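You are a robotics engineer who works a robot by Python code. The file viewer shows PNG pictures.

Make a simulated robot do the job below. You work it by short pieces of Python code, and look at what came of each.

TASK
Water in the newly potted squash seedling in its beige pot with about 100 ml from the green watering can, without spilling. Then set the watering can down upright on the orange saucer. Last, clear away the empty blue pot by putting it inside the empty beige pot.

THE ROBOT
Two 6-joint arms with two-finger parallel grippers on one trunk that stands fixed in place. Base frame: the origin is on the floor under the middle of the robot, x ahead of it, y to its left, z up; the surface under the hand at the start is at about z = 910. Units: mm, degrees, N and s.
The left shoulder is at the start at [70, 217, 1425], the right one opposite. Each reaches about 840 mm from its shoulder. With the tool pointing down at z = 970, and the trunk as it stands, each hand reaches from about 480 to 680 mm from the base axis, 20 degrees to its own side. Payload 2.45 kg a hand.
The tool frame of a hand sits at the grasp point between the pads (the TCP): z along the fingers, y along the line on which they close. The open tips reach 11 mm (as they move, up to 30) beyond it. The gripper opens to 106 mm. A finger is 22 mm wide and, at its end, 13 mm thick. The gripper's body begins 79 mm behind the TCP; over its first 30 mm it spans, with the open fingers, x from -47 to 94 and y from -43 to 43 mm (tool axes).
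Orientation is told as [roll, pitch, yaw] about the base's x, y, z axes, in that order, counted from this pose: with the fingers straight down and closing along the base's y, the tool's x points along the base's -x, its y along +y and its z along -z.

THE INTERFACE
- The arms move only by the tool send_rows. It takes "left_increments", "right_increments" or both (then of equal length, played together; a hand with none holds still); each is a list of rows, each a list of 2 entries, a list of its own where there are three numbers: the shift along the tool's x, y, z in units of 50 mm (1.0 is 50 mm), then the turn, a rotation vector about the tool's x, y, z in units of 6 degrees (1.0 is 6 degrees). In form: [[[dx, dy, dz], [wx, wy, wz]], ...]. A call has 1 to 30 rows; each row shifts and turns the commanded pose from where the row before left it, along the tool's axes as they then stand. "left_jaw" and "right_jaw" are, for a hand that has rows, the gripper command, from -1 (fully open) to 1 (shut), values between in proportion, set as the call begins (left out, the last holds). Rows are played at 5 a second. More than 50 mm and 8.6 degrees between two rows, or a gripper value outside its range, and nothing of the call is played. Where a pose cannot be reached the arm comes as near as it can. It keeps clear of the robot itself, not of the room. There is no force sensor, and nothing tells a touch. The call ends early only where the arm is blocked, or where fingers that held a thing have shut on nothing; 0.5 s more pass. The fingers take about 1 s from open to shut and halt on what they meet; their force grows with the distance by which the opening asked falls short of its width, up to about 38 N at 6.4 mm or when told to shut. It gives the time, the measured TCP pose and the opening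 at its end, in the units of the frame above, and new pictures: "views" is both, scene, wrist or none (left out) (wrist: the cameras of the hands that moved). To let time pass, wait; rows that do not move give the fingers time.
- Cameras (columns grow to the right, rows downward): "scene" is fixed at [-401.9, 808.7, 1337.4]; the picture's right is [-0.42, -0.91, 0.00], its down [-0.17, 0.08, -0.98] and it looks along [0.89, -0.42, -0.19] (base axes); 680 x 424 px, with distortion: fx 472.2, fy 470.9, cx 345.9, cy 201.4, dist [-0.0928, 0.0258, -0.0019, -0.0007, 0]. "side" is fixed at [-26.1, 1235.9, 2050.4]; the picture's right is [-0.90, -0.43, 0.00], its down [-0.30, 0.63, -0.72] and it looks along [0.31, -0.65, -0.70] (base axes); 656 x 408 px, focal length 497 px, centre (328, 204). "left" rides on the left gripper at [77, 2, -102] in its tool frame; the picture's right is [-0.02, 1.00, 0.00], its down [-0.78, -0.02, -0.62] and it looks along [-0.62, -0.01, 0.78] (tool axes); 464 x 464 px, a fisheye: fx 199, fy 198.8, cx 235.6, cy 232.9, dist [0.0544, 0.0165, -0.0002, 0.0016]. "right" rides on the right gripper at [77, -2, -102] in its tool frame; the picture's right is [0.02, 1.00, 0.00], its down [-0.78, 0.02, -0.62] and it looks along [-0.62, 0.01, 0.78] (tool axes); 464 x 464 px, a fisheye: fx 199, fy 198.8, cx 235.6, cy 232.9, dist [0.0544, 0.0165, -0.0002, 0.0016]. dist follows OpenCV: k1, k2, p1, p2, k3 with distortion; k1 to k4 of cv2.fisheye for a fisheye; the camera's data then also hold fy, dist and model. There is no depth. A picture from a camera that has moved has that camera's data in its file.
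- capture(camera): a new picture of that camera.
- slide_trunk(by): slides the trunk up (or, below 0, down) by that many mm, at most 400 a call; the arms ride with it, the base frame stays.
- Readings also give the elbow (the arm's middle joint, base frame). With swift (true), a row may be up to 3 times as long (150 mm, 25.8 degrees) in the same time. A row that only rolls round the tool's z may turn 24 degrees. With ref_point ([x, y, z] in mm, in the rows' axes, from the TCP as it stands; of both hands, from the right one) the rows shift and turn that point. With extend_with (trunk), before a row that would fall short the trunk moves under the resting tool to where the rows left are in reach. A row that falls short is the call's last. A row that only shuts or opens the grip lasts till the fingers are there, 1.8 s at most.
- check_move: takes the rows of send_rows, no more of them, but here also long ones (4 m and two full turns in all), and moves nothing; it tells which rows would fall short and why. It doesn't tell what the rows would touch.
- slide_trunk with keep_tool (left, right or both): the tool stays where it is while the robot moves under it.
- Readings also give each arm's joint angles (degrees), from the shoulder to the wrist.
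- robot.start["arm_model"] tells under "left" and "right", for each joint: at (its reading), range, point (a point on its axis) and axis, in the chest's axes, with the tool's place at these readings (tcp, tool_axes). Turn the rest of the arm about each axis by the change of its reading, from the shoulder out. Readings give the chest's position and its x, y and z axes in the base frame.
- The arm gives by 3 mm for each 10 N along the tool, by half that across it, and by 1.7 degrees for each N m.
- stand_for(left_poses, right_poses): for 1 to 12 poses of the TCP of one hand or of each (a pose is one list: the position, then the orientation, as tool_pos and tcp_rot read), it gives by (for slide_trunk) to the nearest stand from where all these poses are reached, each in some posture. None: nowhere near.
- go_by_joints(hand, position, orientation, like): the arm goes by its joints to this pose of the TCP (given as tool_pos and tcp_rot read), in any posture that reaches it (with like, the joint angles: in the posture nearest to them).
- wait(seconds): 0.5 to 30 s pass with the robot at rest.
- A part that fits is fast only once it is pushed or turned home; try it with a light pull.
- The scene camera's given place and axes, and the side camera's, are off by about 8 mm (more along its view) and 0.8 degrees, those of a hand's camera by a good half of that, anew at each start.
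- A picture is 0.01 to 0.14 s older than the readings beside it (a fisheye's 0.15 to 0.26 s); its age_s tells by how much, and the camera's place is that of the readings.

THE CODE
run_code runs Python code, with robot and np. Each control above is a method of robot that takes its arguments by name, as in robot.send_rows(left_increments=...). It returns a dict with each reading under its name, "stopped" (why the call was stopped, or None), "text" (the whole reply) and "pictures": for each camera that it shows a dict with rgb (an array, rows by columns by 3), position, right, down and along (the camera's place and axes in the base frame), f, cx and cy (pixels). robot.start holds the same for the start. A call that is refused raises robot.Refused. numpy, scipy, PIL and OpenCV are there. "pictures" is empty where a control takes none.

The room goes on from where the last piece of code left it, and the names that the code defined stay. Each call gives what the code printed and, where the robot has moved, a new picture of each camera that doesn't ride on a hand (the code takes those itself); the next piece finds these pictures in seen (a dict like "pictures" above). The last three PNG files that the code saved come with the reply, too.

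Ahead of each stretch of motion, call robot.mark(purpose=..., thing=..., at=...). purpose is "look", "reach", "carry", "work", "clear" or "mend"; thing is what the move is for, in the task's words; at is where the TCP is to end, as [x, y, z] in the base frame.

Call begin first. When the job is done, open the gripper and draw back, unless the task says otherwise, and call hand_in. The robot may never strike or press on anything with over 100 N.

Request:
begin()

```text
The code runs in /workdir/runs/start0.
clock: 0.0
left_tool_pos: [311.6, 393.0, 1456.3]
left_tcp_rot: [0.0, 0.1, -0.1]
left_opening: 106.1
left_joint angles: [32.8, 115.4, 0.0, 114.5, 125.9, -110.0, 23.4]
left_elbow: [25.0, 485.7, 1548.2]
right_tool_pos: [625.6, 14.7, 1376.5]
right_tcp_rot: [-0.1, 0.1, 0.0]
right_opening: 106.0
right_joint angles: [95.9, -22.1, 0.0, 20.3, 2.5, -115.7, 23.0]
right_elbow: [342.2, -105.9, 1485.4]
trunk travel left (down, up): [-897.0, 43.0]
chest position: [4.5, 1.7, 1424.4]
chest axes: [[1.0, 0.0004, -0.0028], [-0.0004, 1.0, -0.0018], [0.0028, 0.0018, 1.0]]
at 0 s; pictures: scene, side
```

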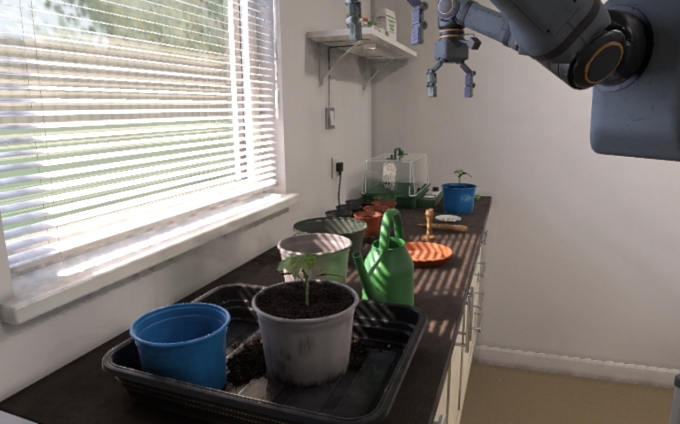

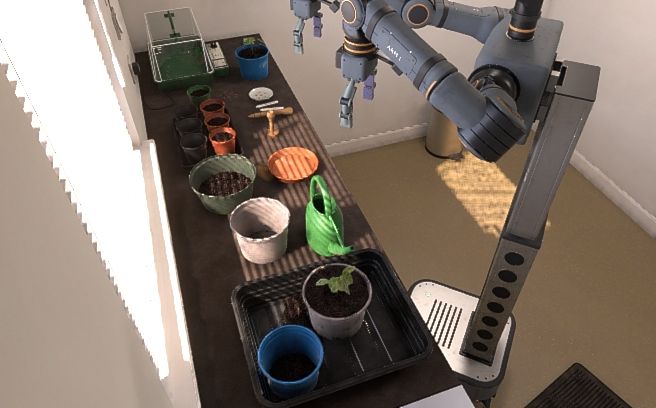

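```python
import cv2, json
from PIL import Image
print({k:(v if k not in('pictures','text') else None) for k,v in robot.start.items()})
P={}
for c in ['scene','side','left','right']:
    r=robot.capture(camera=c)
    p=r['pictures'][c]; P[c]=p
    print(c,{k:v for k,v in p.items() if k!='rgb'})
def save(img,name,s=1,box=None):
    if box is not None:
        img=img[box[1]:box[3],box[0]:box[2]]
    im=Image.fromarray(np.asarray(img).astype(np.uint8))
    im=im.resize((int(im.width*s),int(im.height*s)),Image.BICUBIC)
    im.save(name)
save(P['left']['rgb'],'l.png',2);save(P['right']['rgb'],'r.png',2);save(P['side']['rgb'],'s.png',4,(170,130,450,408))
```

```text
{'stopped': None, 'text': None, 'clock': 0.0, 'left_tool_pos': [311.6, 393.0, 1456.3], 'left_tcp_rot': [0.0, 0.1, -0.1], 'left_opening': 106.1, 'left_joint angles': [32.8, 115.4, 0.0, 114.5, 125.9, -110.0, 23.4], 'left_elbow': [25.0, 485.7, 1548.2], 'right_tool_pos': [625.6, 14.7, 1376.5], 'right_tcp_rot': [-0.1, 0.1, 0.0], 'right_opening': 106.0, 'right_joint angles': [95.9, -22.1, 0.0, 20.3, 2.5, -115.7, 23.0], 'right_elbow': [342.2, -105.9, 1485.4], 'trunk travel left (down, up)': [-897.0, 43.0], 'chest position': [4.5, 1.7, 1424.4], 'chest axes': [[1.0, 0.0004, -0.0028], [-0.0004, 1.0, -0.0018], [0.0028, 0.0018, 1.0]], 'pictures': None, 'arm_model': {'left': {'at': [32.8, 115.42, 0.0, 114.46, 125.91, -109.99, 23.44], 'range': [[-66.0, 170.0], [-23.0, 147.0], [0.0, 0.0], [2.0, 144.0], [-164.0, 164.0], [-115.0, 55.0], [-172.0, 172.0]], 'point': [[66.1, 145.1, 0.9], [66.1, 214.1, 1.0], [45.2, 294.7, 33.3], [21.4, 482.7, 124.8], [114.1, 468.3, 176.8], [302.8, 386.2, 252.5], [303.1, 386.4, 197.5]], 'axis': [[0.0, -1.0, -0.0018], [0.8391, -0.001, 0.544], [0.0, 0.0, 0.0], [0.4913, 0.4307, -0.7571], [-0.8605, 0.3746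, -0.3453], [-0.3974, -0.9176, -0.0052], [-0.0054, -0.0033, 1.0]], 'slides': [False, False, False, False, False, False, False], 'tcp': [304.0, 386.9, 35.5], 'tool_axes': [[-1.0, -0.0005, -0.0054], [-0.0005, 1.0, 0.0033], [0.0054, 0.0033, -1.0]]}, 'right': {'at': [95.87, -22.08, 0.0, 20.32, 2.46, -115.66, 23.02], 'range': [[-66.0, 170.0], [-23.0, 147.0], [0.0, 0.0], [2.0, 144.0], [-164.0, 164.0], [-115.0, 55.0], [-172.0, 172.0]], 'point': [[66.1, -150.2, 0.4], [66.1, -219.2, 0.2], [148.3, -185.7, 9.0], [337.2, -107.5, 58.8], [435.0, -67.3, 77.3], [616.5, 9.8, 173.2], [616.7, 9.9, 118.2]], 'axis': [[0.0, -1.0, -0.0018], [0.105, 0.0018, -0.9945], [0.0, 0.0, 0.0], [0.3737, -0.9268, 0.0378], [0.8278, 0.3517, 0.4372], [0.3913, -0.9202, -0.0007], [0.004, 0.0025, -1.0]], 'slides': [False, False, False, False, False, False, False], 'tcp': [617.3, 10.3, -43.8], 'tool_axes': [[-1.0, -0.0002, -0.004], [-0.0002, 1.0, 0.0025], [0.004, 0.0025, -1.0]]}}}
scene {'position': array([-401.9,  808.7, 1337.4]), 'right': array([-0.4241, -0.9056,  0.    ]), 'down': array([-0.1722,  0.0806, -0.9818]), 'along': array([ 0.8891, -0.4164, -0.1901]), 'f': 472.2, 'cx': 345.9, 'cy': 201.4, 'fy': 470.9, 'dist': array([-0.0928,  0.0258, -0.0019, -0.0007,  0.    ]), 'model': 'radial', 'age_s': 0.033}
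side {'position': array([ -26.1, 1235.9, 2050.4]), 'right': array([-0.9021, -0.4314,  0.    ]), 'down': array([-0.3012,  0.6298, -0.716 ]), 'along': array([ 0.3089, -0.6459, -0.6981]), 'f': 497.4, 'cx': 328.0, 'cy': 204.0, 'age_s': 0.043}
left {'position': array([ 235.4,  394. , 1558.1]), 'right': array([ 2.070e-02,  9.998e-01, -7.000e-04]), 'down': array([ 0.7839, -0.0158,  0.6206]), 'along': array([ 0.6205, -0.0134, -0.7841]), 'f': 199.0, 'cx': 235.6, 'cy': 232.9, 'fy': 198.8, 'dist': array([ 0.0544,  0.0165, -0.0002,  0.0016]), 'model': 'fisheye', 'age_s': 0.253}
right {'position': array([ 549.1,   15.3, 1479.2]), 'right': array([-2.210e-02,  9.998e-01, -3.000e-04]), 'down': array([0.7842, 0.0174, 0.6202]), 'along': array([ 0.6201,  0.0134, -0.7844]), 'f': 199.0, 'cx': 235.6, 'cy': 232.9, 'fy': 198.8, 'dist': array([ 0.0544,  0.0165, -0.0002,  0.0016]), 'model': 'fisheye', 'age_s': 0.166}
at 0 s; pictures: l.png, r.png, s.png
```

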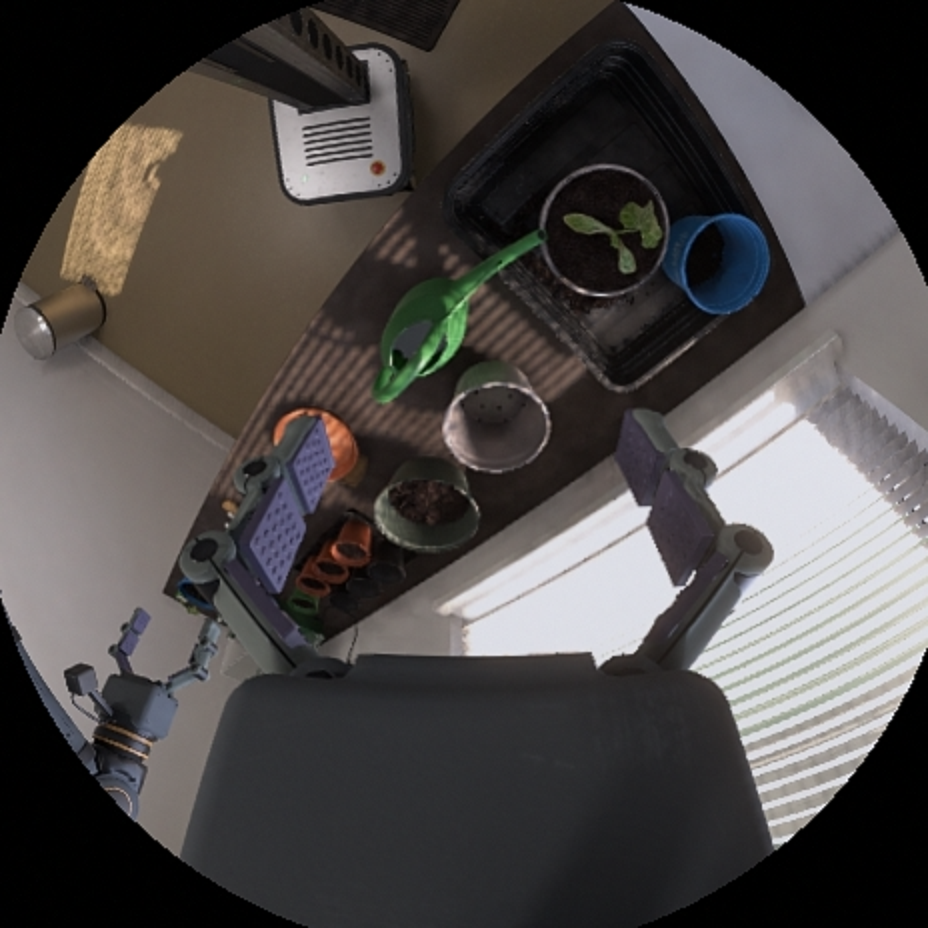

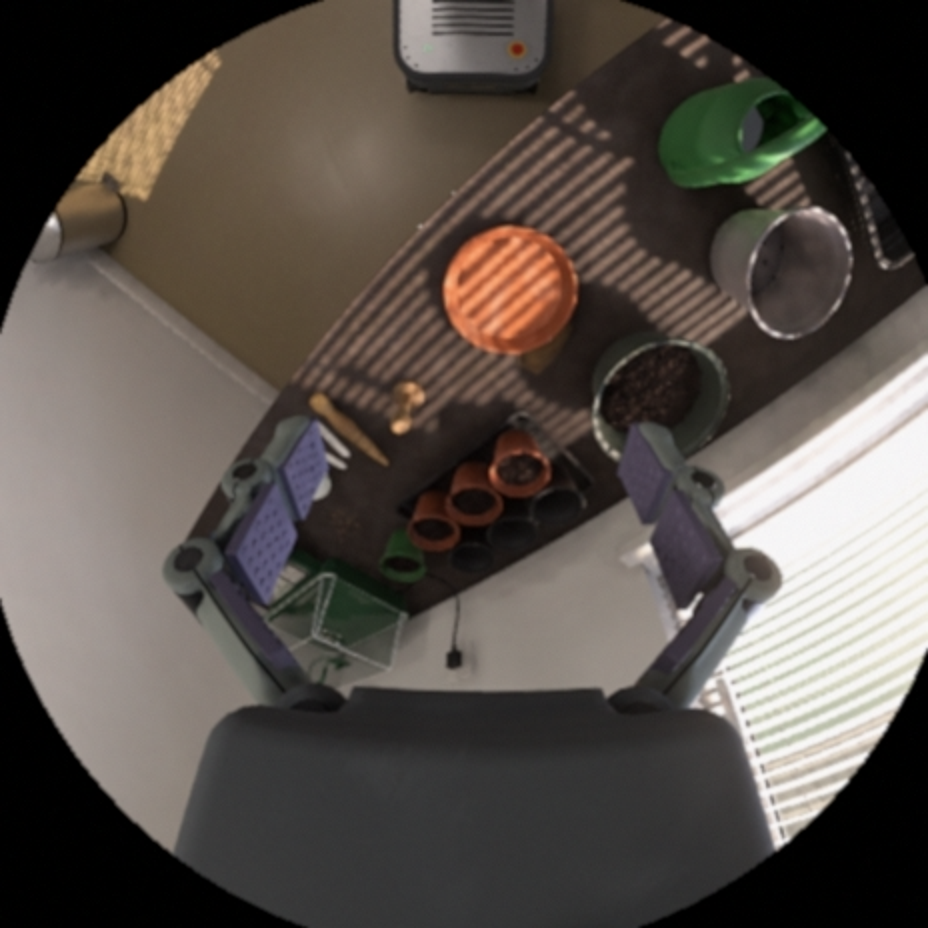

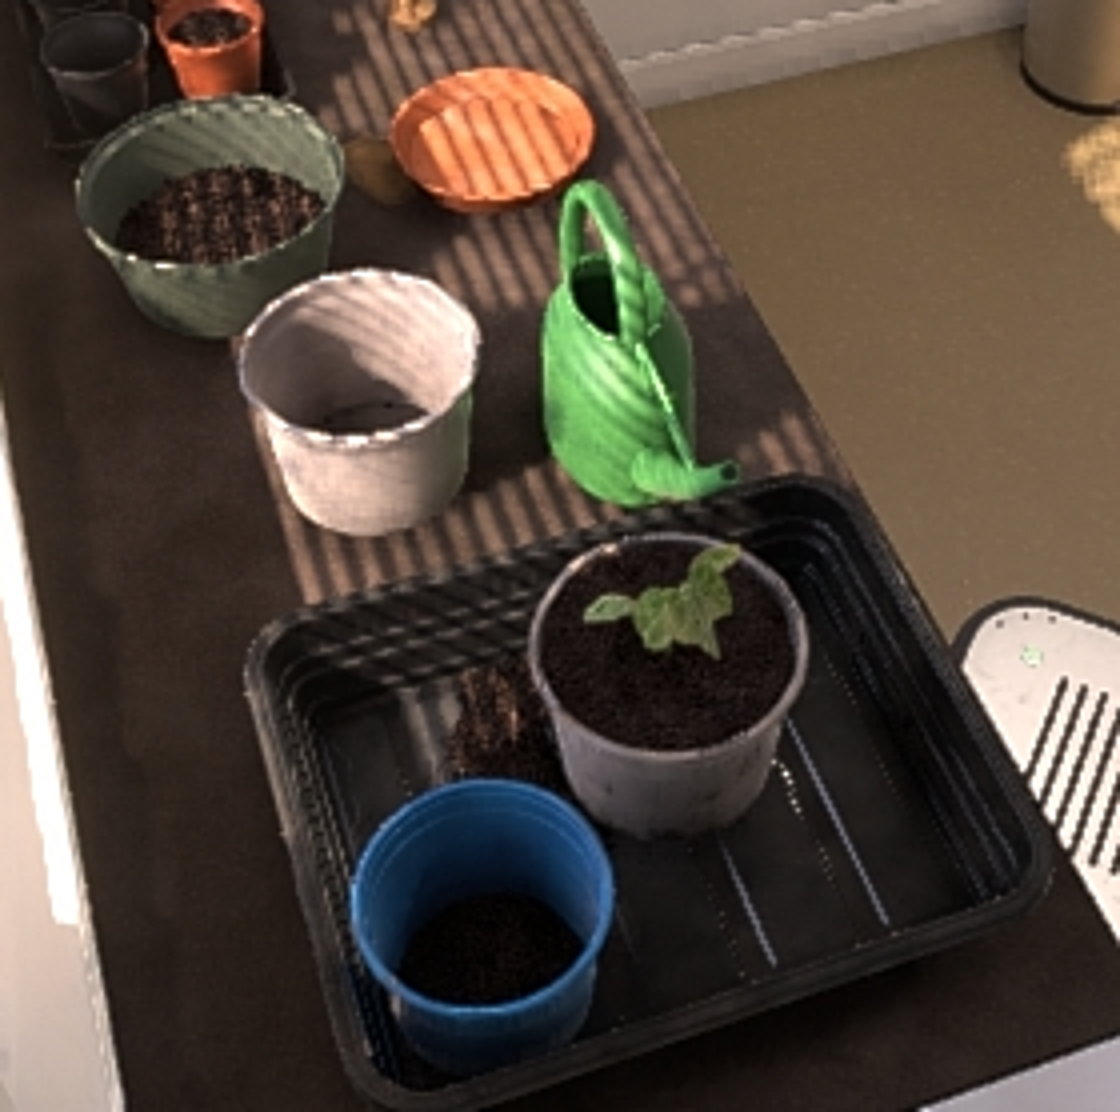

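```python
def gam(img,g=0.7): return (255*(np.asarray(img)/255.)**g)
save(gam(P['left']['rgb']),'l.png',6,(170,70,390,250));save(gam(P['right']['rgb']),'r.png',8,(320,20,440,180));save(gam(P['scene']['rgb']),'s.png',5,(240,190,470,400))
```

```text
at 0 s; pictures: l.png, r.png, s.png
```

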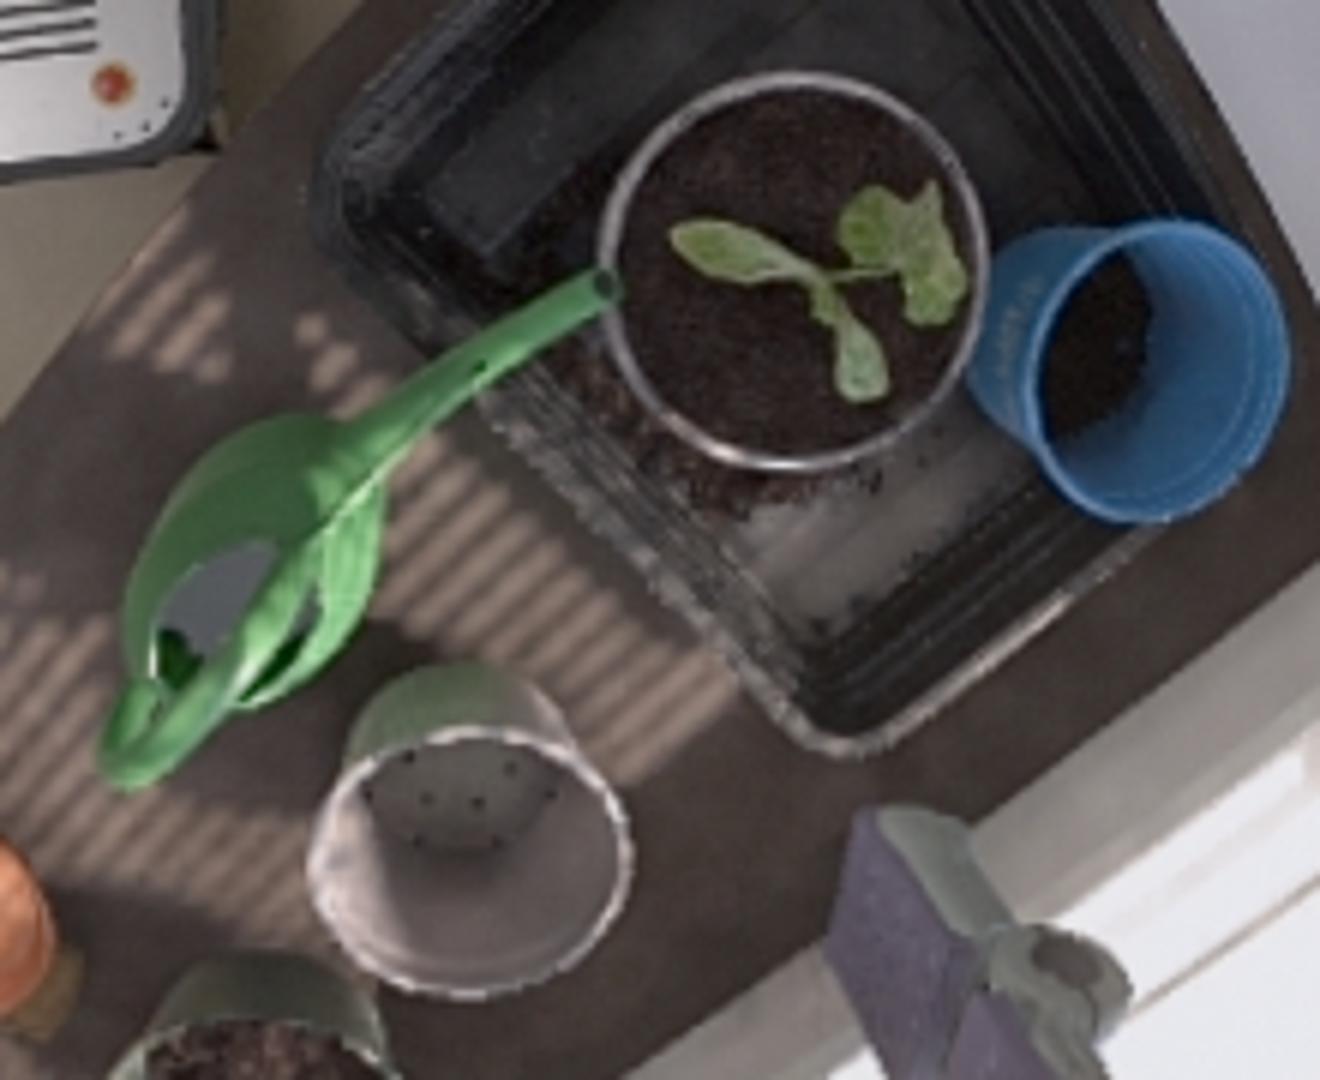

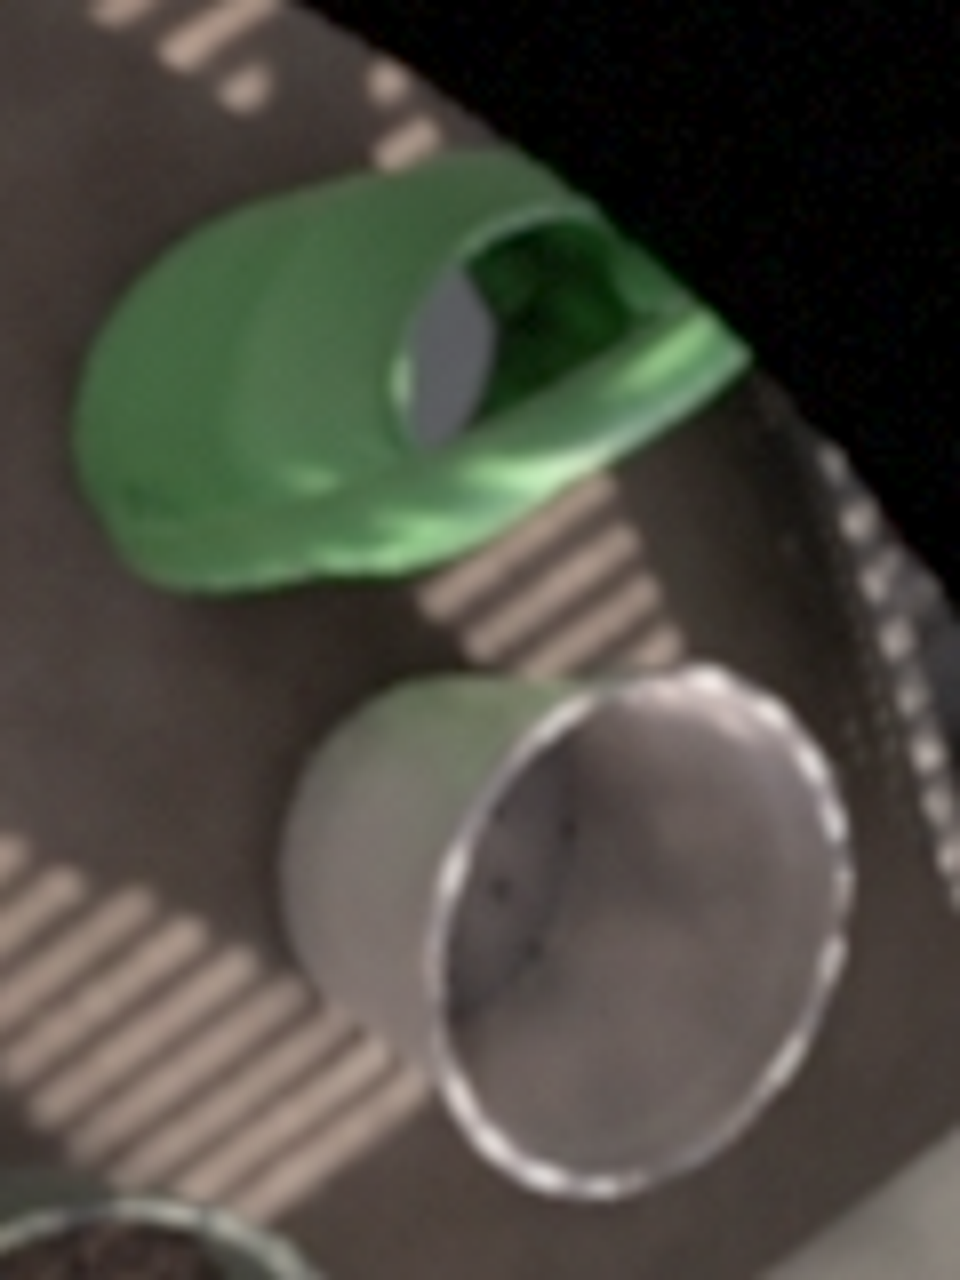

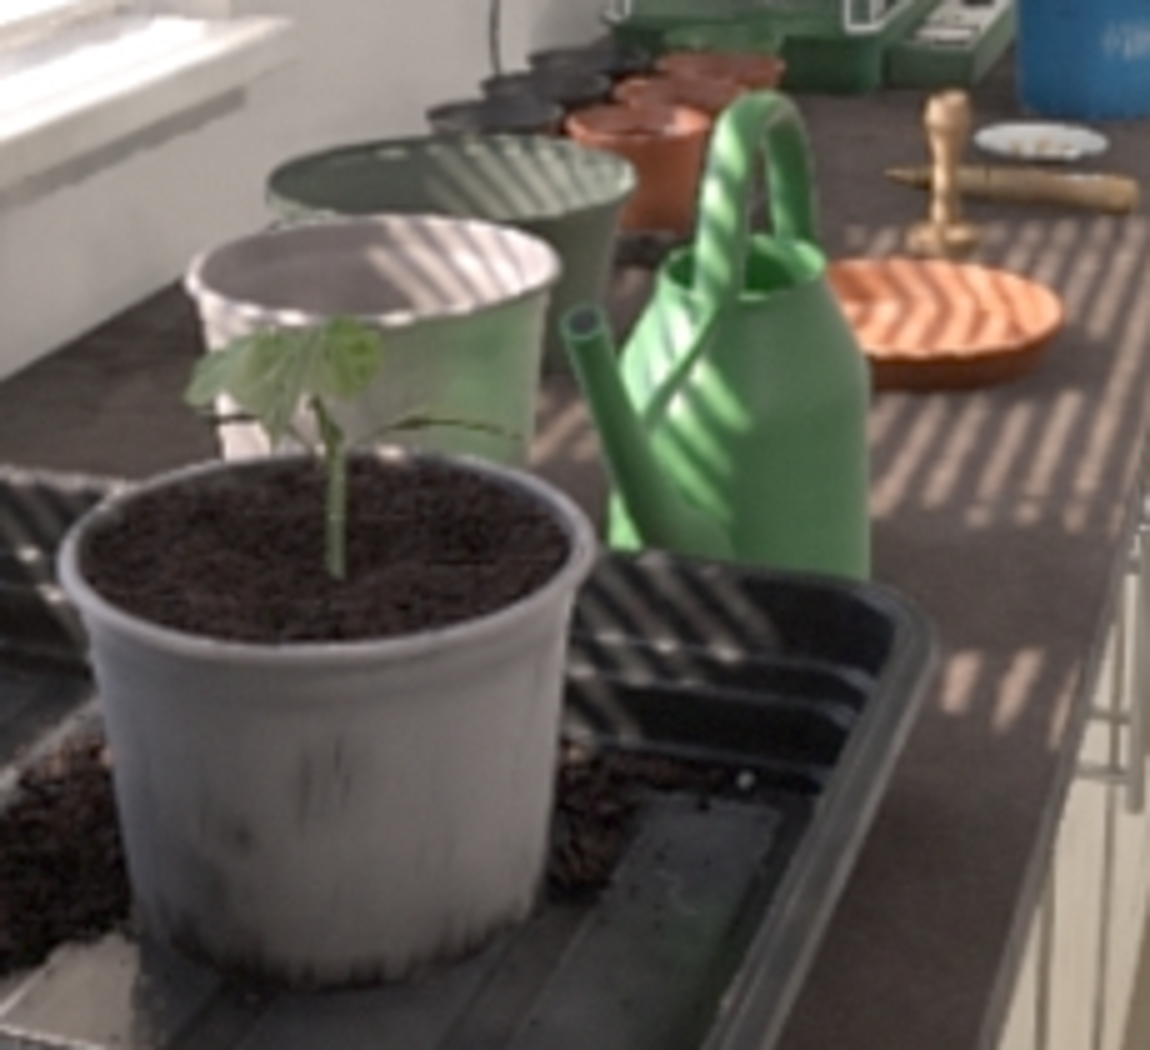

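```python
from scipy.spatial.transform import Rotation as Rot
from scipy.optimize import least_squares
np.set_printoptions(precision=1,suppress=True,linewidth=160)
def camR(c): 
    M=np.array([c['right'],c['down'],c['along']],float)
    u,s,vt=np.linalg.svd(M); return u@vt
def proj(c,X):
    X=np.atleast_2d(np.asarray(X,float)); q=(X-np.asarray(c['position']))@camR(c).T
    fx=c['f'];fy=c.get('fy',fx);m=c.get('model')
    if m=='fisheye':
        r=np.hypot(q[:,0],q[:,1]);th=np.arctan2(r,q[:,2]);k=c['dist']
        td=th*(1+k[0]*th**2+k[1]*th**4+k[2]*th**6+k[3]*th**8)
        x=td*q[:,0]/np.maximum(r,1e-9);y=td*q[:,1]/np.maximum(r,1e-9)
    else:
        x=q[:,0]/q[:,2];y=q[:,1]/q[:,2]
        if m=='radial':
            k1,k2,p1,p2,k3=c['dist'];r2=x*x+y*y;f=1+k1*r2+k2*r2**2+k3*r2**3
            x,y=x*f+2*p1*x*y+p2*(r2+2*x*x),y*f+p1*(r2+2*y*y)+2*p2*x*y
    return np.stack([fx*x+c['cx'],fy*y+c['cy']],1)
def ray(c,uv):
    uv=np.atleast_2d(np.asarray(uv,float));fx=c['f'];fy=c.get('fy',fx);m=c.get('model')
    x=(uv[:,0]-c['cx'])/fx;y=(uv[:,1]-c['cy'])/fy
    if m=='fisheye':
        td=np.hypot(x,y);k=c['dist'];th=td.copy()
        for i in range(30):
            th=th-(th*(1+k[0]*th**2+k[1]*th**4+k[2]*th**6+k[3]*th**8)-td)/(1+3*k[0]*th**2+5*k[1]*th**4+7*k[2]*th**6+9*k[3]*th**8)
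        s=np.sin(th)/np.maximum(td,1e-9);d=np.stack([x*s,y*s,np.cos(th)],1)
    else:
        if m=='radial':
            k1,k2,p1,p2,k3=c['dist'];x0,y0=x.copy(),y.copy()
            for i in range(30):
                r2=x*x+y*y;f=1+k1*r2+k2*r2**2+k3*r2**3
                x,y=(x0-2*p1*x*y-p2*(r2+2*x*x))/f,(y0-p1*(r2+2*y*y)-2*p2*x*y)/f
        d=np.stack([x,y,np.ones_like(x)],1);d/=np.linalg.norm(d,axis=1)[:,None]
    return d@camR(c)
def onz(c,uv,z):
    d=ray(c,uv);o=np.asarray(c['position']);return o+d*((z-o[2])/d[:,2])[:,None]
def tri(obs):
    A=np.zeros((3,3));b=np.zeros(3)
    for c,uv in obs:
        d=ray(c,uv)[0];M=np.eye(3)-np.outer(d,d);A+=M;b+=M@np.asarray(c['position'])
    X=np.linalg.solve(A,b)
    X=least_squares(lambda X:np.concatenate([proj(c,X)[0]-uv for c,uv in obs]),X).x
    return X,[ (proj(c,X)[0]-uv).round(1) for c,uv in obs]
def U(pts,s,box): return np.asarray(pts,float)/s+np.array(box[:2])-0.5
uL=lambda p:U(p,6,(170,70));uR=lambda p:U(p,8,(320,20));uC=lambda p:U(p,5,(240,190));uS=lambda p:U(p,4,(170,130))
L,Rr,C,S=P['left'],P['right'],P['scene'],P['side']
print('tip',tri([(L,uL((606,286))),(C,uC((583,323))),(S,uS((729,470)))]))
print('stem base',tri([(L,uL((808,277))),(C,uC((337,576)))]))
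save(gam(S['rgb']),'l.png',10,(285,160,375,270));save(gam(C['rgb']),'r.png',10,(340,195,430,315));save(gam(C['rgb']),'s.png',5,(90,260,320,424))
```

```text
tip (array([ 278.4,  469.8, 1099.4]), [array([ 0.7, -0.9]), array([0.8, 0.3]), array([-1.6, -0.6])])
stem base (array([ 276.6,  563. , 1026.9]), [array([-1.5, -0.9]), array([-1.1, -0.3])])
at 0 s; pictures: l.png, r.png, s.png
```

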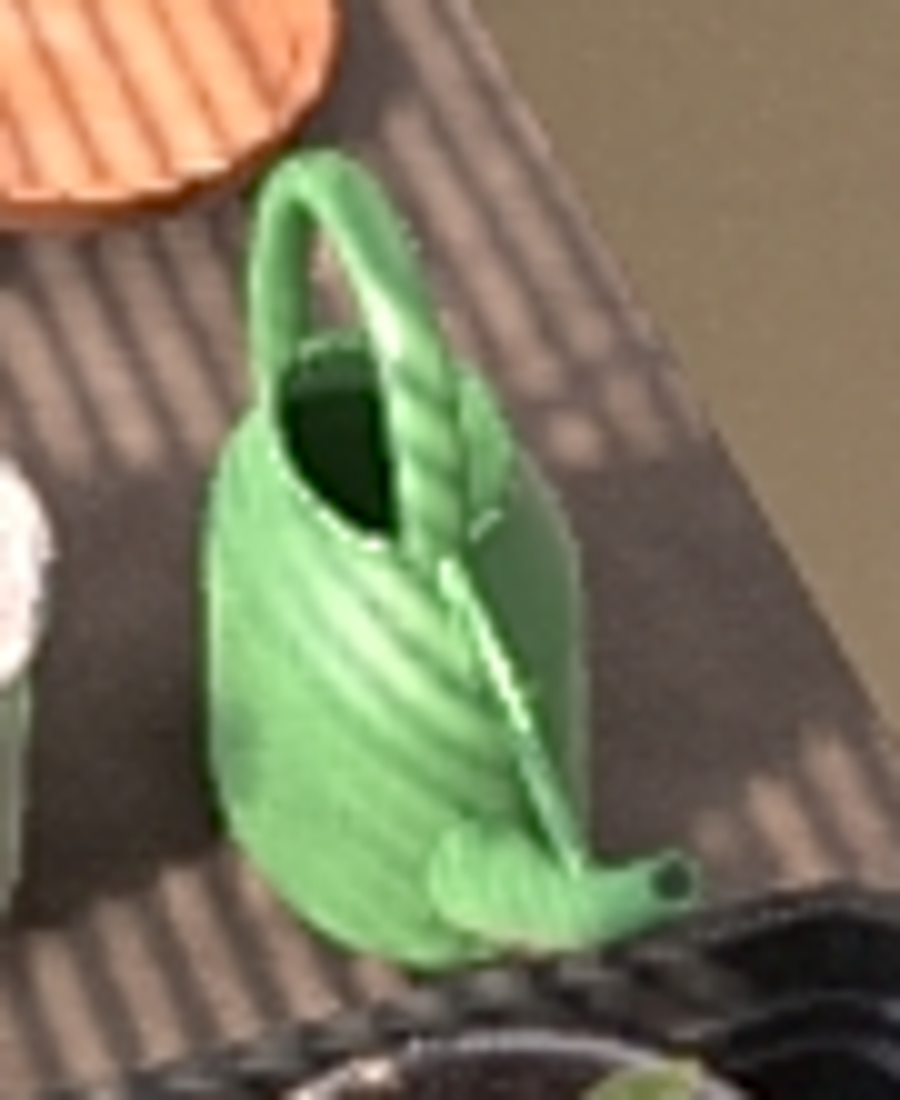

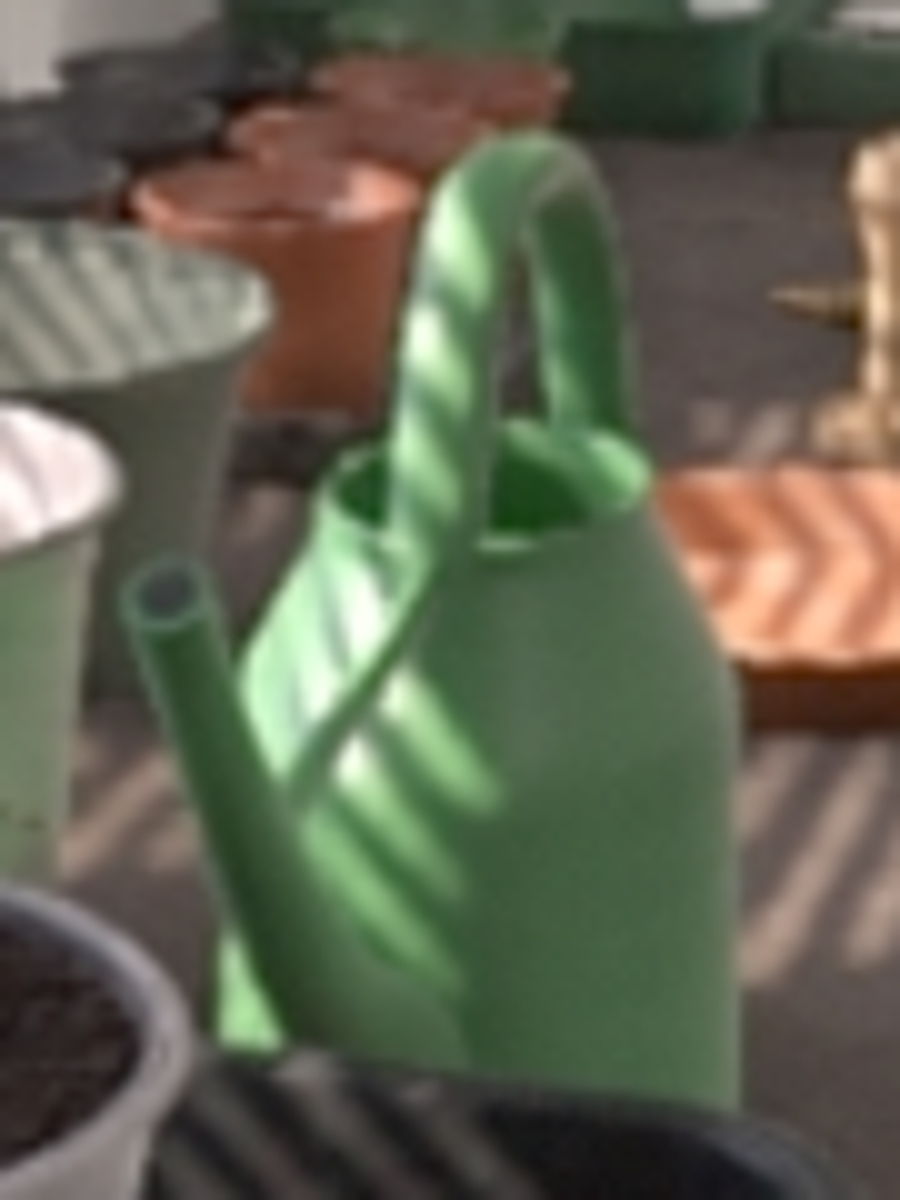

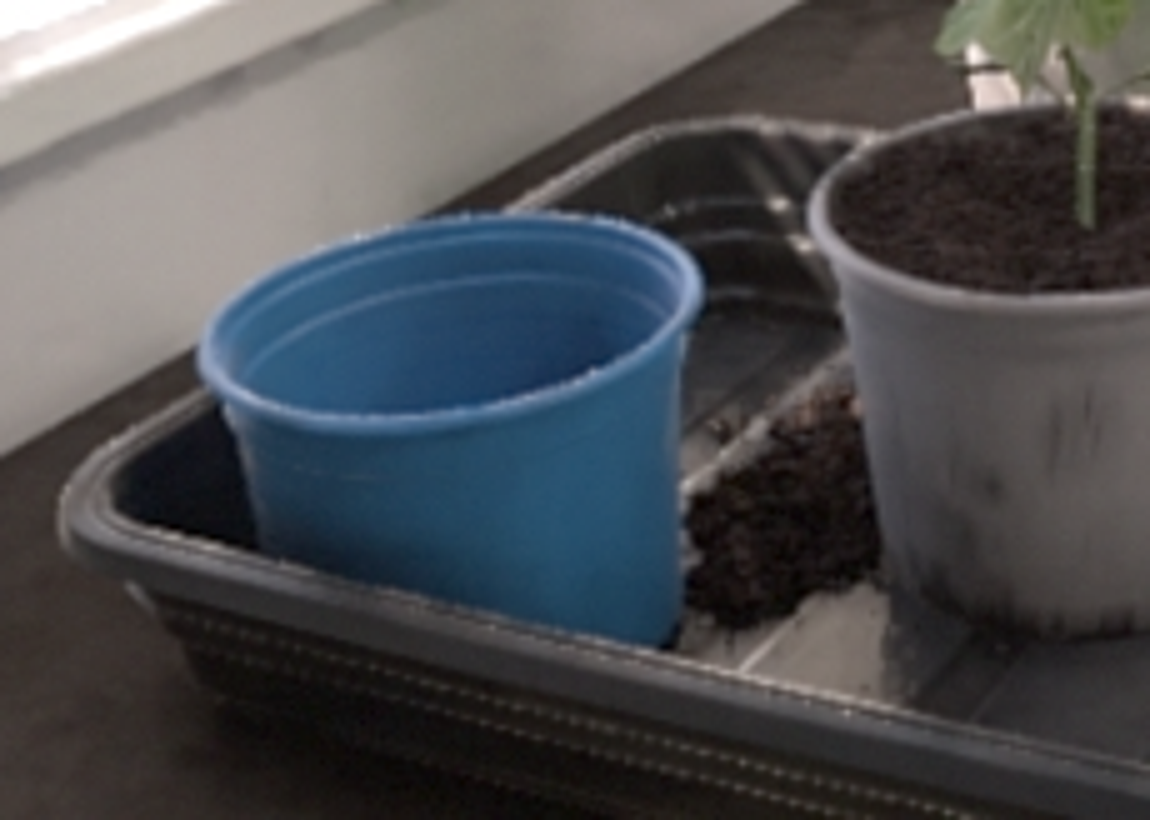

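```python
uC2=lambda p:U(p,5,(90,260));u2=lambda p:U(p,2,(0,0))
obs={
'seed':[('L',uL([(800,78),(700,104),(640,165),(606,250),(622,345),(690,432),(790,466),(880,443),(950,378),(983,280),(965,190),(890,103)])),
 ('C',uC([(68,560),(110,500),(220,463),(350,452),(470,464),(560,500),(588,550),(540,605),(420,645),(280,655),(160,638),(95,603)])),
 ('S',uS([(535,650),(570,575),(665,536),(755,565),(803,640),(770,715),(675,758),(580,728)]))],
'blue':[('L',uL([(1180,226),(1110,247),(1055,310),(1032,390),(1050,465),(1125,517),(1210,500),(1265,440),(1286,360),(1255,270)])),
 ('C',uC2([(207,360),(250,295),(360,243),(500,218),(620,228),(695,285),(660,345),(560,392),(420,420),(300,420),(230,395)])),
 ('S',uS([(356,905),(395,820),(490,783),(575,818),(609,895),(575,975),(480,1016),(395,985)]))],
'beige':[('L',uL([(470,734),(380,760),(325,820),(314,880),(360,955),(470,994),(570,955),(625,860),(600,790),(540,748)])),
 ('R',uR([(700,672),(590,700),(500,780),(450,880),(435,1000),(470,1120),(590,1188),(700,1150),(790,1060),(843,900),(820,780),(770,712)])),
 ('C',uC([(192,280),(250,236),(380,218),(490,226),(556,262),(500,298),(400,315),(290,318),(220,303)])),
 ('S',uS([(243,365),(275,303),(360,272),(440,292),(478,345),(450,405),(360,438),(280,415)]))],
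'saucer':[('S',uS([(393,135),(421,89),(500,71),(569,93),(593,130),(565,175),(490,198),(420,180)])),
 ('R',u2([(512,228),(466,246),(446,290),(466,334),(512,351),(559,332),(576,290),(559,246)]))]}
pts={'tip':[('L',uL((606,286))),('C',uC((583,323))),('S',uS((729,470)))]}
cam0={'L':L,'R':Rr,'C':C,'S':S}
def adj(c,p):
    d=dict(c);M=Rot.from_rotvec(np.radians(p[3:6])).as_matrix()
    d['position']=np.asarray(c['position'])+p[:3]
    for k in('right','down','along'):d[k]=M@np.asarray(c[k])
    return d
th=np.linspace(0,2*np.pi,361)
def circ(p): return np.stack([p[0]+p[3]*np.cos(th),p[1]+p[3]*np.sin(th),np.full_like(th,p[2])],1)
def dcurve(q,uv):
    a=q[:-1];b=q[1:];out=[]
    for u in np.atleast_2d(uv):
        t=np.clip(((u-a)*(b-a)).sum(1)/np.maximum(((b-a)**2).sum(1),1e-12),0,1);e=u-(a+t[:,None]*(b-a));n=np.hypot(*e.T);i=n.argmin()
        out.append(n[i]*np.sign((b-a)[i,0]*e[i,1]-(b-a)[i,1]*e[i,0]))
    return np.array(out)
names=list(obs);x0=[276,563,1040,85, 330,730,1020,70, 480,400,1040,80, 600,60,935,80]+[278,470,1099]+[0]*24
def unpack(x):
    return {n:x[4*i:4*i+4] for i,n in enumerate(names)},x[16:19],{k:adj(cam0[k],x[19+6*i:25+6*i]) for i,k in enumerate('LRCS')}
def res(x):
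    cs,tip,cams=unpack(x);r=[]
    for n in names:
        for k,uv in obs[n]: r+=list(dcurve(proj(cams[k],circ(cs[n])),uv)/0.5)
    for k,uv in pts['tip']: r+=list((proj(cams[k],tip)[0]-uv)/0.4)
    for i,k in enumerate('LRCS'):
        s=0.55 if k in 'LR' else 1
        p=x[19+6*i:25+6*i];r+=list(p[:3]/(5*s))+list(p[3:]/(0.5*s))
    return np.array(r)
sol=least_squares(res,np.array(x0,float));cs,tip,cams=unpack(sol.x)
print(cs,tip);print(sol.x[19:].reshape(4,6).round(2).tolist(),np.sqrt((sol.fun**2).mean()))
cov=np.linalg.inv(sol.jac.T@sol.jac);print(np.sqrt(np.diag(cov))[:19])
save(gam(L['rgb']),'l.png',11,(180,105,280,210))
save(gam(Rr['rgb']),'r.png',8,(205,95,320,200))
```

```text
{'seed': array([ 278.2,  563.3, 1034.2,   83.5]), 'blue': array([ 304.4,  757.5, 1019.9,   71.7]), 'beige': array([ 583.4,  427.1, 1031.4,   83.1]), 'saucer': array([677.4,  68.3, 933.8,  87.6])} [ 280.6  469.5 1095.5]
[[-1.35, 0.05, 3.22, 0.0, -0.14, 0.27], [-0.32, -0.38, -3.09, -0.33, -0.05, 0.09], [1.65, 0.42, -0.69, 0.57, 0.02, -0.27], [3.88, 0.69, 0.25, 0.04, -0.11, 0.01]] 0.7211686261425841
[2.3 2.2 2.9 0.4 2.5 2.5 3.  0.4 2.8 2.4 3.1 0.4 3.4 2.9 4.5 0.7 2.2 2.2 2.8]
at 0 s; pictures: l.png, r.png
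```

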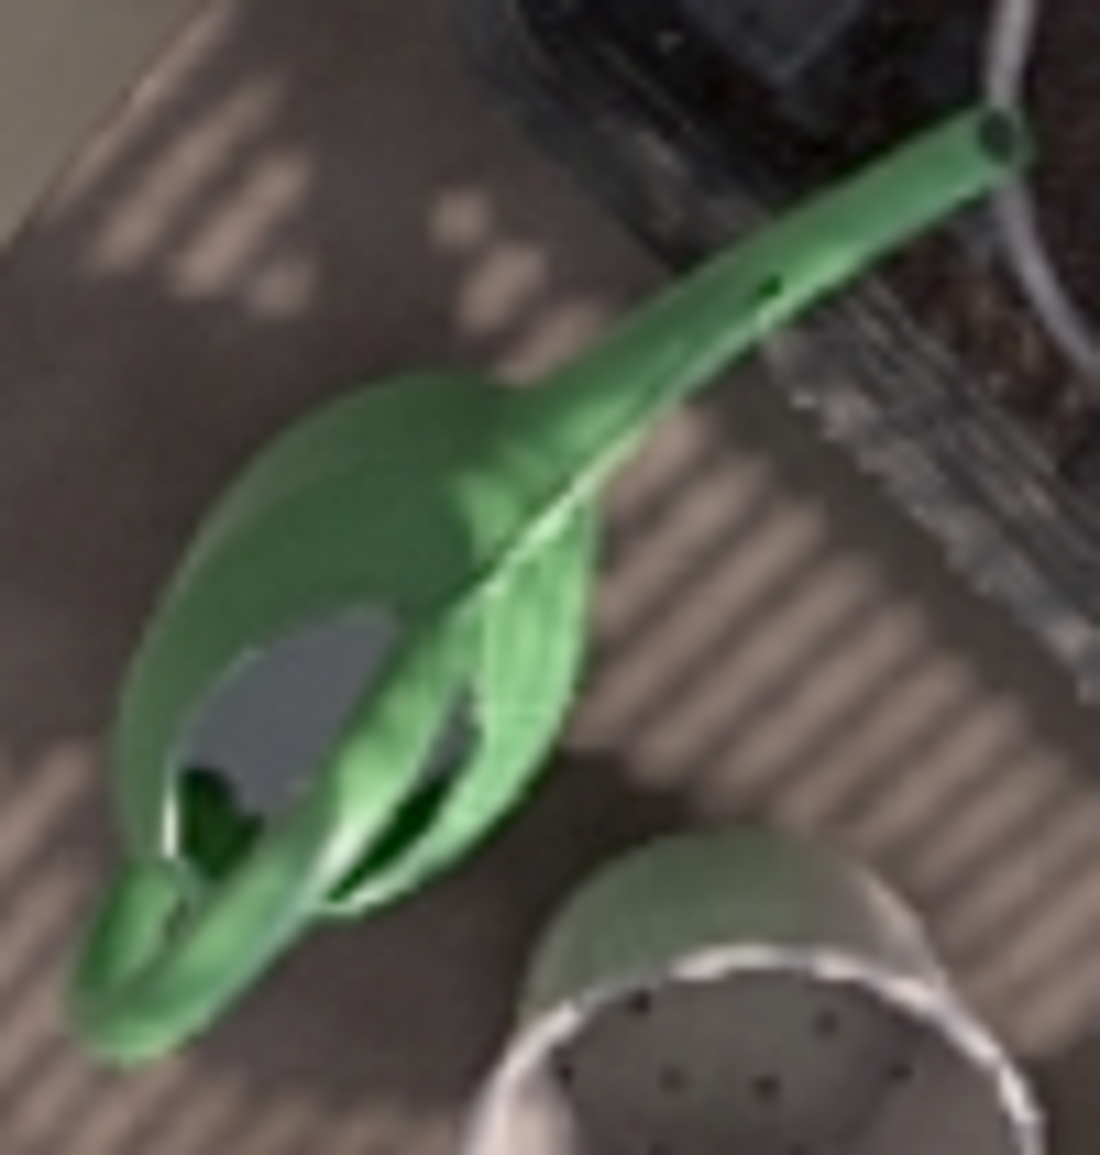

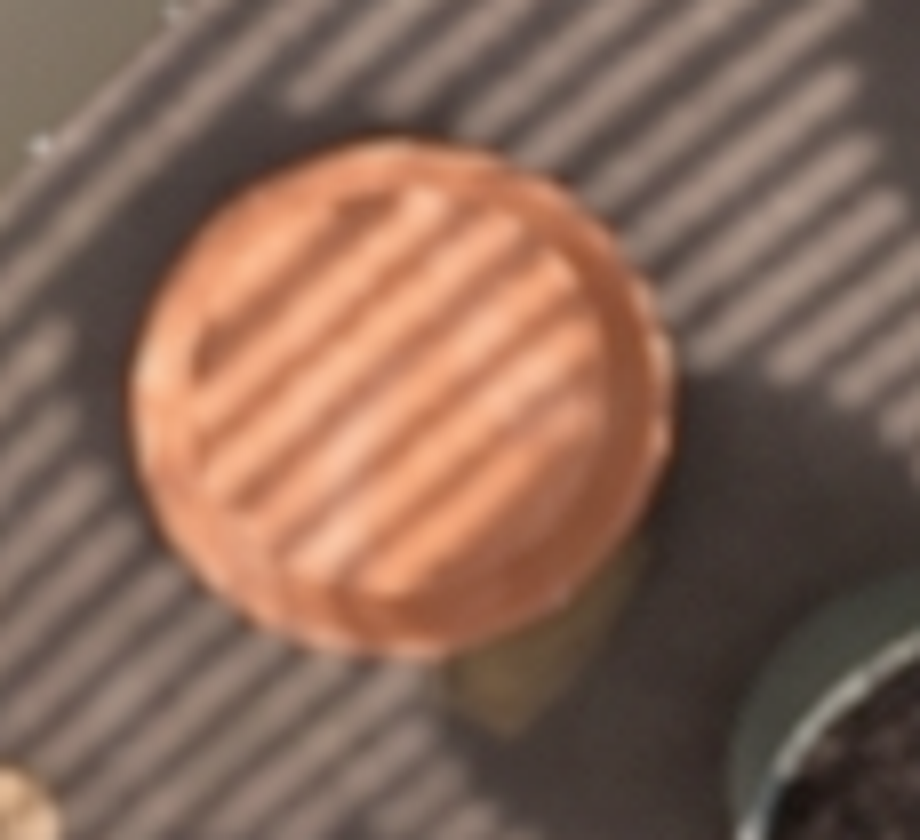

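```python
uL2=lambda p:U(p,11,(180,105));uC3=lambda p:U(p,10,(340,195));uS2=lambda p:U(p,10,(285,160))
body={'L':uL2([(440,372),(380,382),(300,430),(220,525),(150,630),(118,730),(128,830),(598,530),(585,650),(550,760),(480,835),(420,880)]),
'C':uC3([(738,1100),(738,900),(738,720),(700,605),(668,535),(218,1030),(222,930),(247,660),(280,595),(305,550)]),
'S':uS2([(205,560),(208,700),(225,820),(290,905),(360,950),(430,968),(583,580),(585,700),(585,800),(545,475),(225,440)]),
'R':uR([(75,430),(100,330),(170,250),(250,203),(350,172),(480,150),(90,510)])}
rim={'L':uL2([(380,602),(320,615),(240,657),(183,725),(168,810),(335,908),(400,865),(462,792),(487,720),(483,640)]),
'C':uC3([(325,492),(345,455),(385,438),(520,424),(600,432),(645,470),(625,510),(560,535),(490,543),(370,535)]),
'S':uS2([(272,410),(300,352),(345,338),(470,375),(505,450),(500,510),(470,535),(370,540),(310,495)]),
'R':uR([(400,400),(410,310),(460,245),(550,205),(595,215)])}
hand={'L':uL2([(435,650),(400,720),(345,805),(290,870),(215,960),(130,1015),(115,970),(150,890)]),
'C':uC3([(432,520),(440,400),(455,280),(480,200),(520,165),(565,195),(585,300),(595,410)]),
'S':uS2([(432,530),(425,420),(405,310),(370,220),(320,178),(285,220),(278,320)]),
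'R':uR([(720,340),(620,400),(500,480),(400,528),(280,548)])}
from scipy.spatial import ConvexHull
Z0=910.
def canT(x):
    ps=np.radians(x[2]);M=np.array([[np.cos(ps),-np.sin(ps),0],[np.sin(ps),np.cos(ps),0],[0,0,1]])
    return lambda q:np.atleast_2d(q)@M.T+np.array([x[0],x[1],Z0])
def ell(a,b,z,off=0): return np.stack([off+a*np.cos(th),b*np.sin(th),np.full_like(th,z)],1)
def parts(x):
    T=canT(x);a,b,h1,h2,a2,b2,off,ha,hh,hoff,tx,tz,k0,hn=x[3:17]
    B=np.vstack([ell(a*k0,b*k0,0),ell(a,b,h1),ell(a2+1,b2+1,h2-6,off)])
    t=np.linspace(-0.1,np.pi+0.1,90)
    H=np.stack([hoff+ha*np.sign(np.cos(t))*abs(np.cos(t))**(2/hn),0*t,h2-5+hh*np.sign(np.sin(t))*abs(np.sin(t))**(2/hn)],1)
    return T(B),T(ell(a2,b2,h2,off)),T(H),T([tx,0,tz])
def hull(q):
    h=ConvexHull(q).vertices;return q[np.r_[h,h[0]]]
def res2(x):
    B,Rm,H,tp=parts(x);r=[]
    for i,k in enumerate('LRCS'):
        c=cams[k];o=x[17+2*i:19+2*i]
        r+=list(dcurve(hull(proj(c,B))+o,body[k])/0.5)+list(dcurve(proj(c,Rm)+o,rim[k])/0.5)+list(dcurve(proj(c,H)+o,hand[k])/0.8)+list(o/0.5)
    for k,uv in pts['tip']: r+=list((proj(cams[k],tp)[0]-uv)/0.4)
    return np.array(r)
x0=np.array([430,310,133,75,50,120,165,48,30,0,50,70,0,215,185,1,2]+[0]*8,float)
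s2=least_squares(res2,x0,loss='soft_l1');xc=s2.x
cov=np.linalg.inv(s2.jac.T@s2.jac)
for n,v,e in zip('cx cy psi a b h1 h2 a2 b2 off ha hh hoff tx tz k0 hn'.split(),xc,np.sqrt(np.diag(cov))):print(n,round(v,2),round(e,2))
print(xc[17:],np.sqrt((s2.fun**2).mean()))
def over(c,img,curves,s,box,g=0.7):
    im=np.array(Image.fromarray(gam(img,g)[box[1]:box[3],box[0]:box[2]].astype(np.uint8)).resize((int((box[2]-box[0])*s),int((box[3]-box[1])*s)),Image.BICUBIC))
    for q in curves:
        q=np.atleast_2d(q)
        uv=proj(c,q) if q.shape[1]==3 else q
        uv=((uv+0.5-np.array(box[:2]))*s).round().astype(np.int32)
        if len(uv)==1: cv2.circle(im,tuple(int(v) for v in uv[0]),4,(255,0,0),1)
        else: cv2.polylines(im,[uv],False,(255,0,255),1,cv2.LINE_AA)
    return im
B,Rm,H,tp=parts(xc);cv=[B[:361],B[361:722],Rm,H,tp]
ims=[over(cams['L'],L['rgb'],cv,7,(180,100,280,220)),over(cams['R'],Rr['rgb'],cv,7,(320,10,420,130)),over(cams['C'],C['rgb'],cv,7,(335,200,435,320)),over(cams['S'],S['rgb'],cv,7,(280,155,380,275))]
save(np.hstack(ims[:2]),'l.png');save(np.hstack(ims[2:]),'r.png')
```

```text
cx 433.33 1.01
cy 317.55 1.01
psi 135.15 0.21
a 75.53 1.37
b 53.01 0.61
h1 96.97 2.69
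h2 144.18 1.15
a2 46.85 0.86
b2 33.08 0.47
off -0.11 0.95
ha 64.52 2.31
hh 68.45 1.52
hoff -28.95 2.46
tx 215.51 1.5
tz 185.4 0.82
k0 1.03 0.02
hn 178938.39 868528616.78
[ 0.4 -0.2 -0.4 -0.  -0.  -0.5 -0.1  0. ] 0.8780845300073471
at 0 s; pictures: l.png, r.png
```

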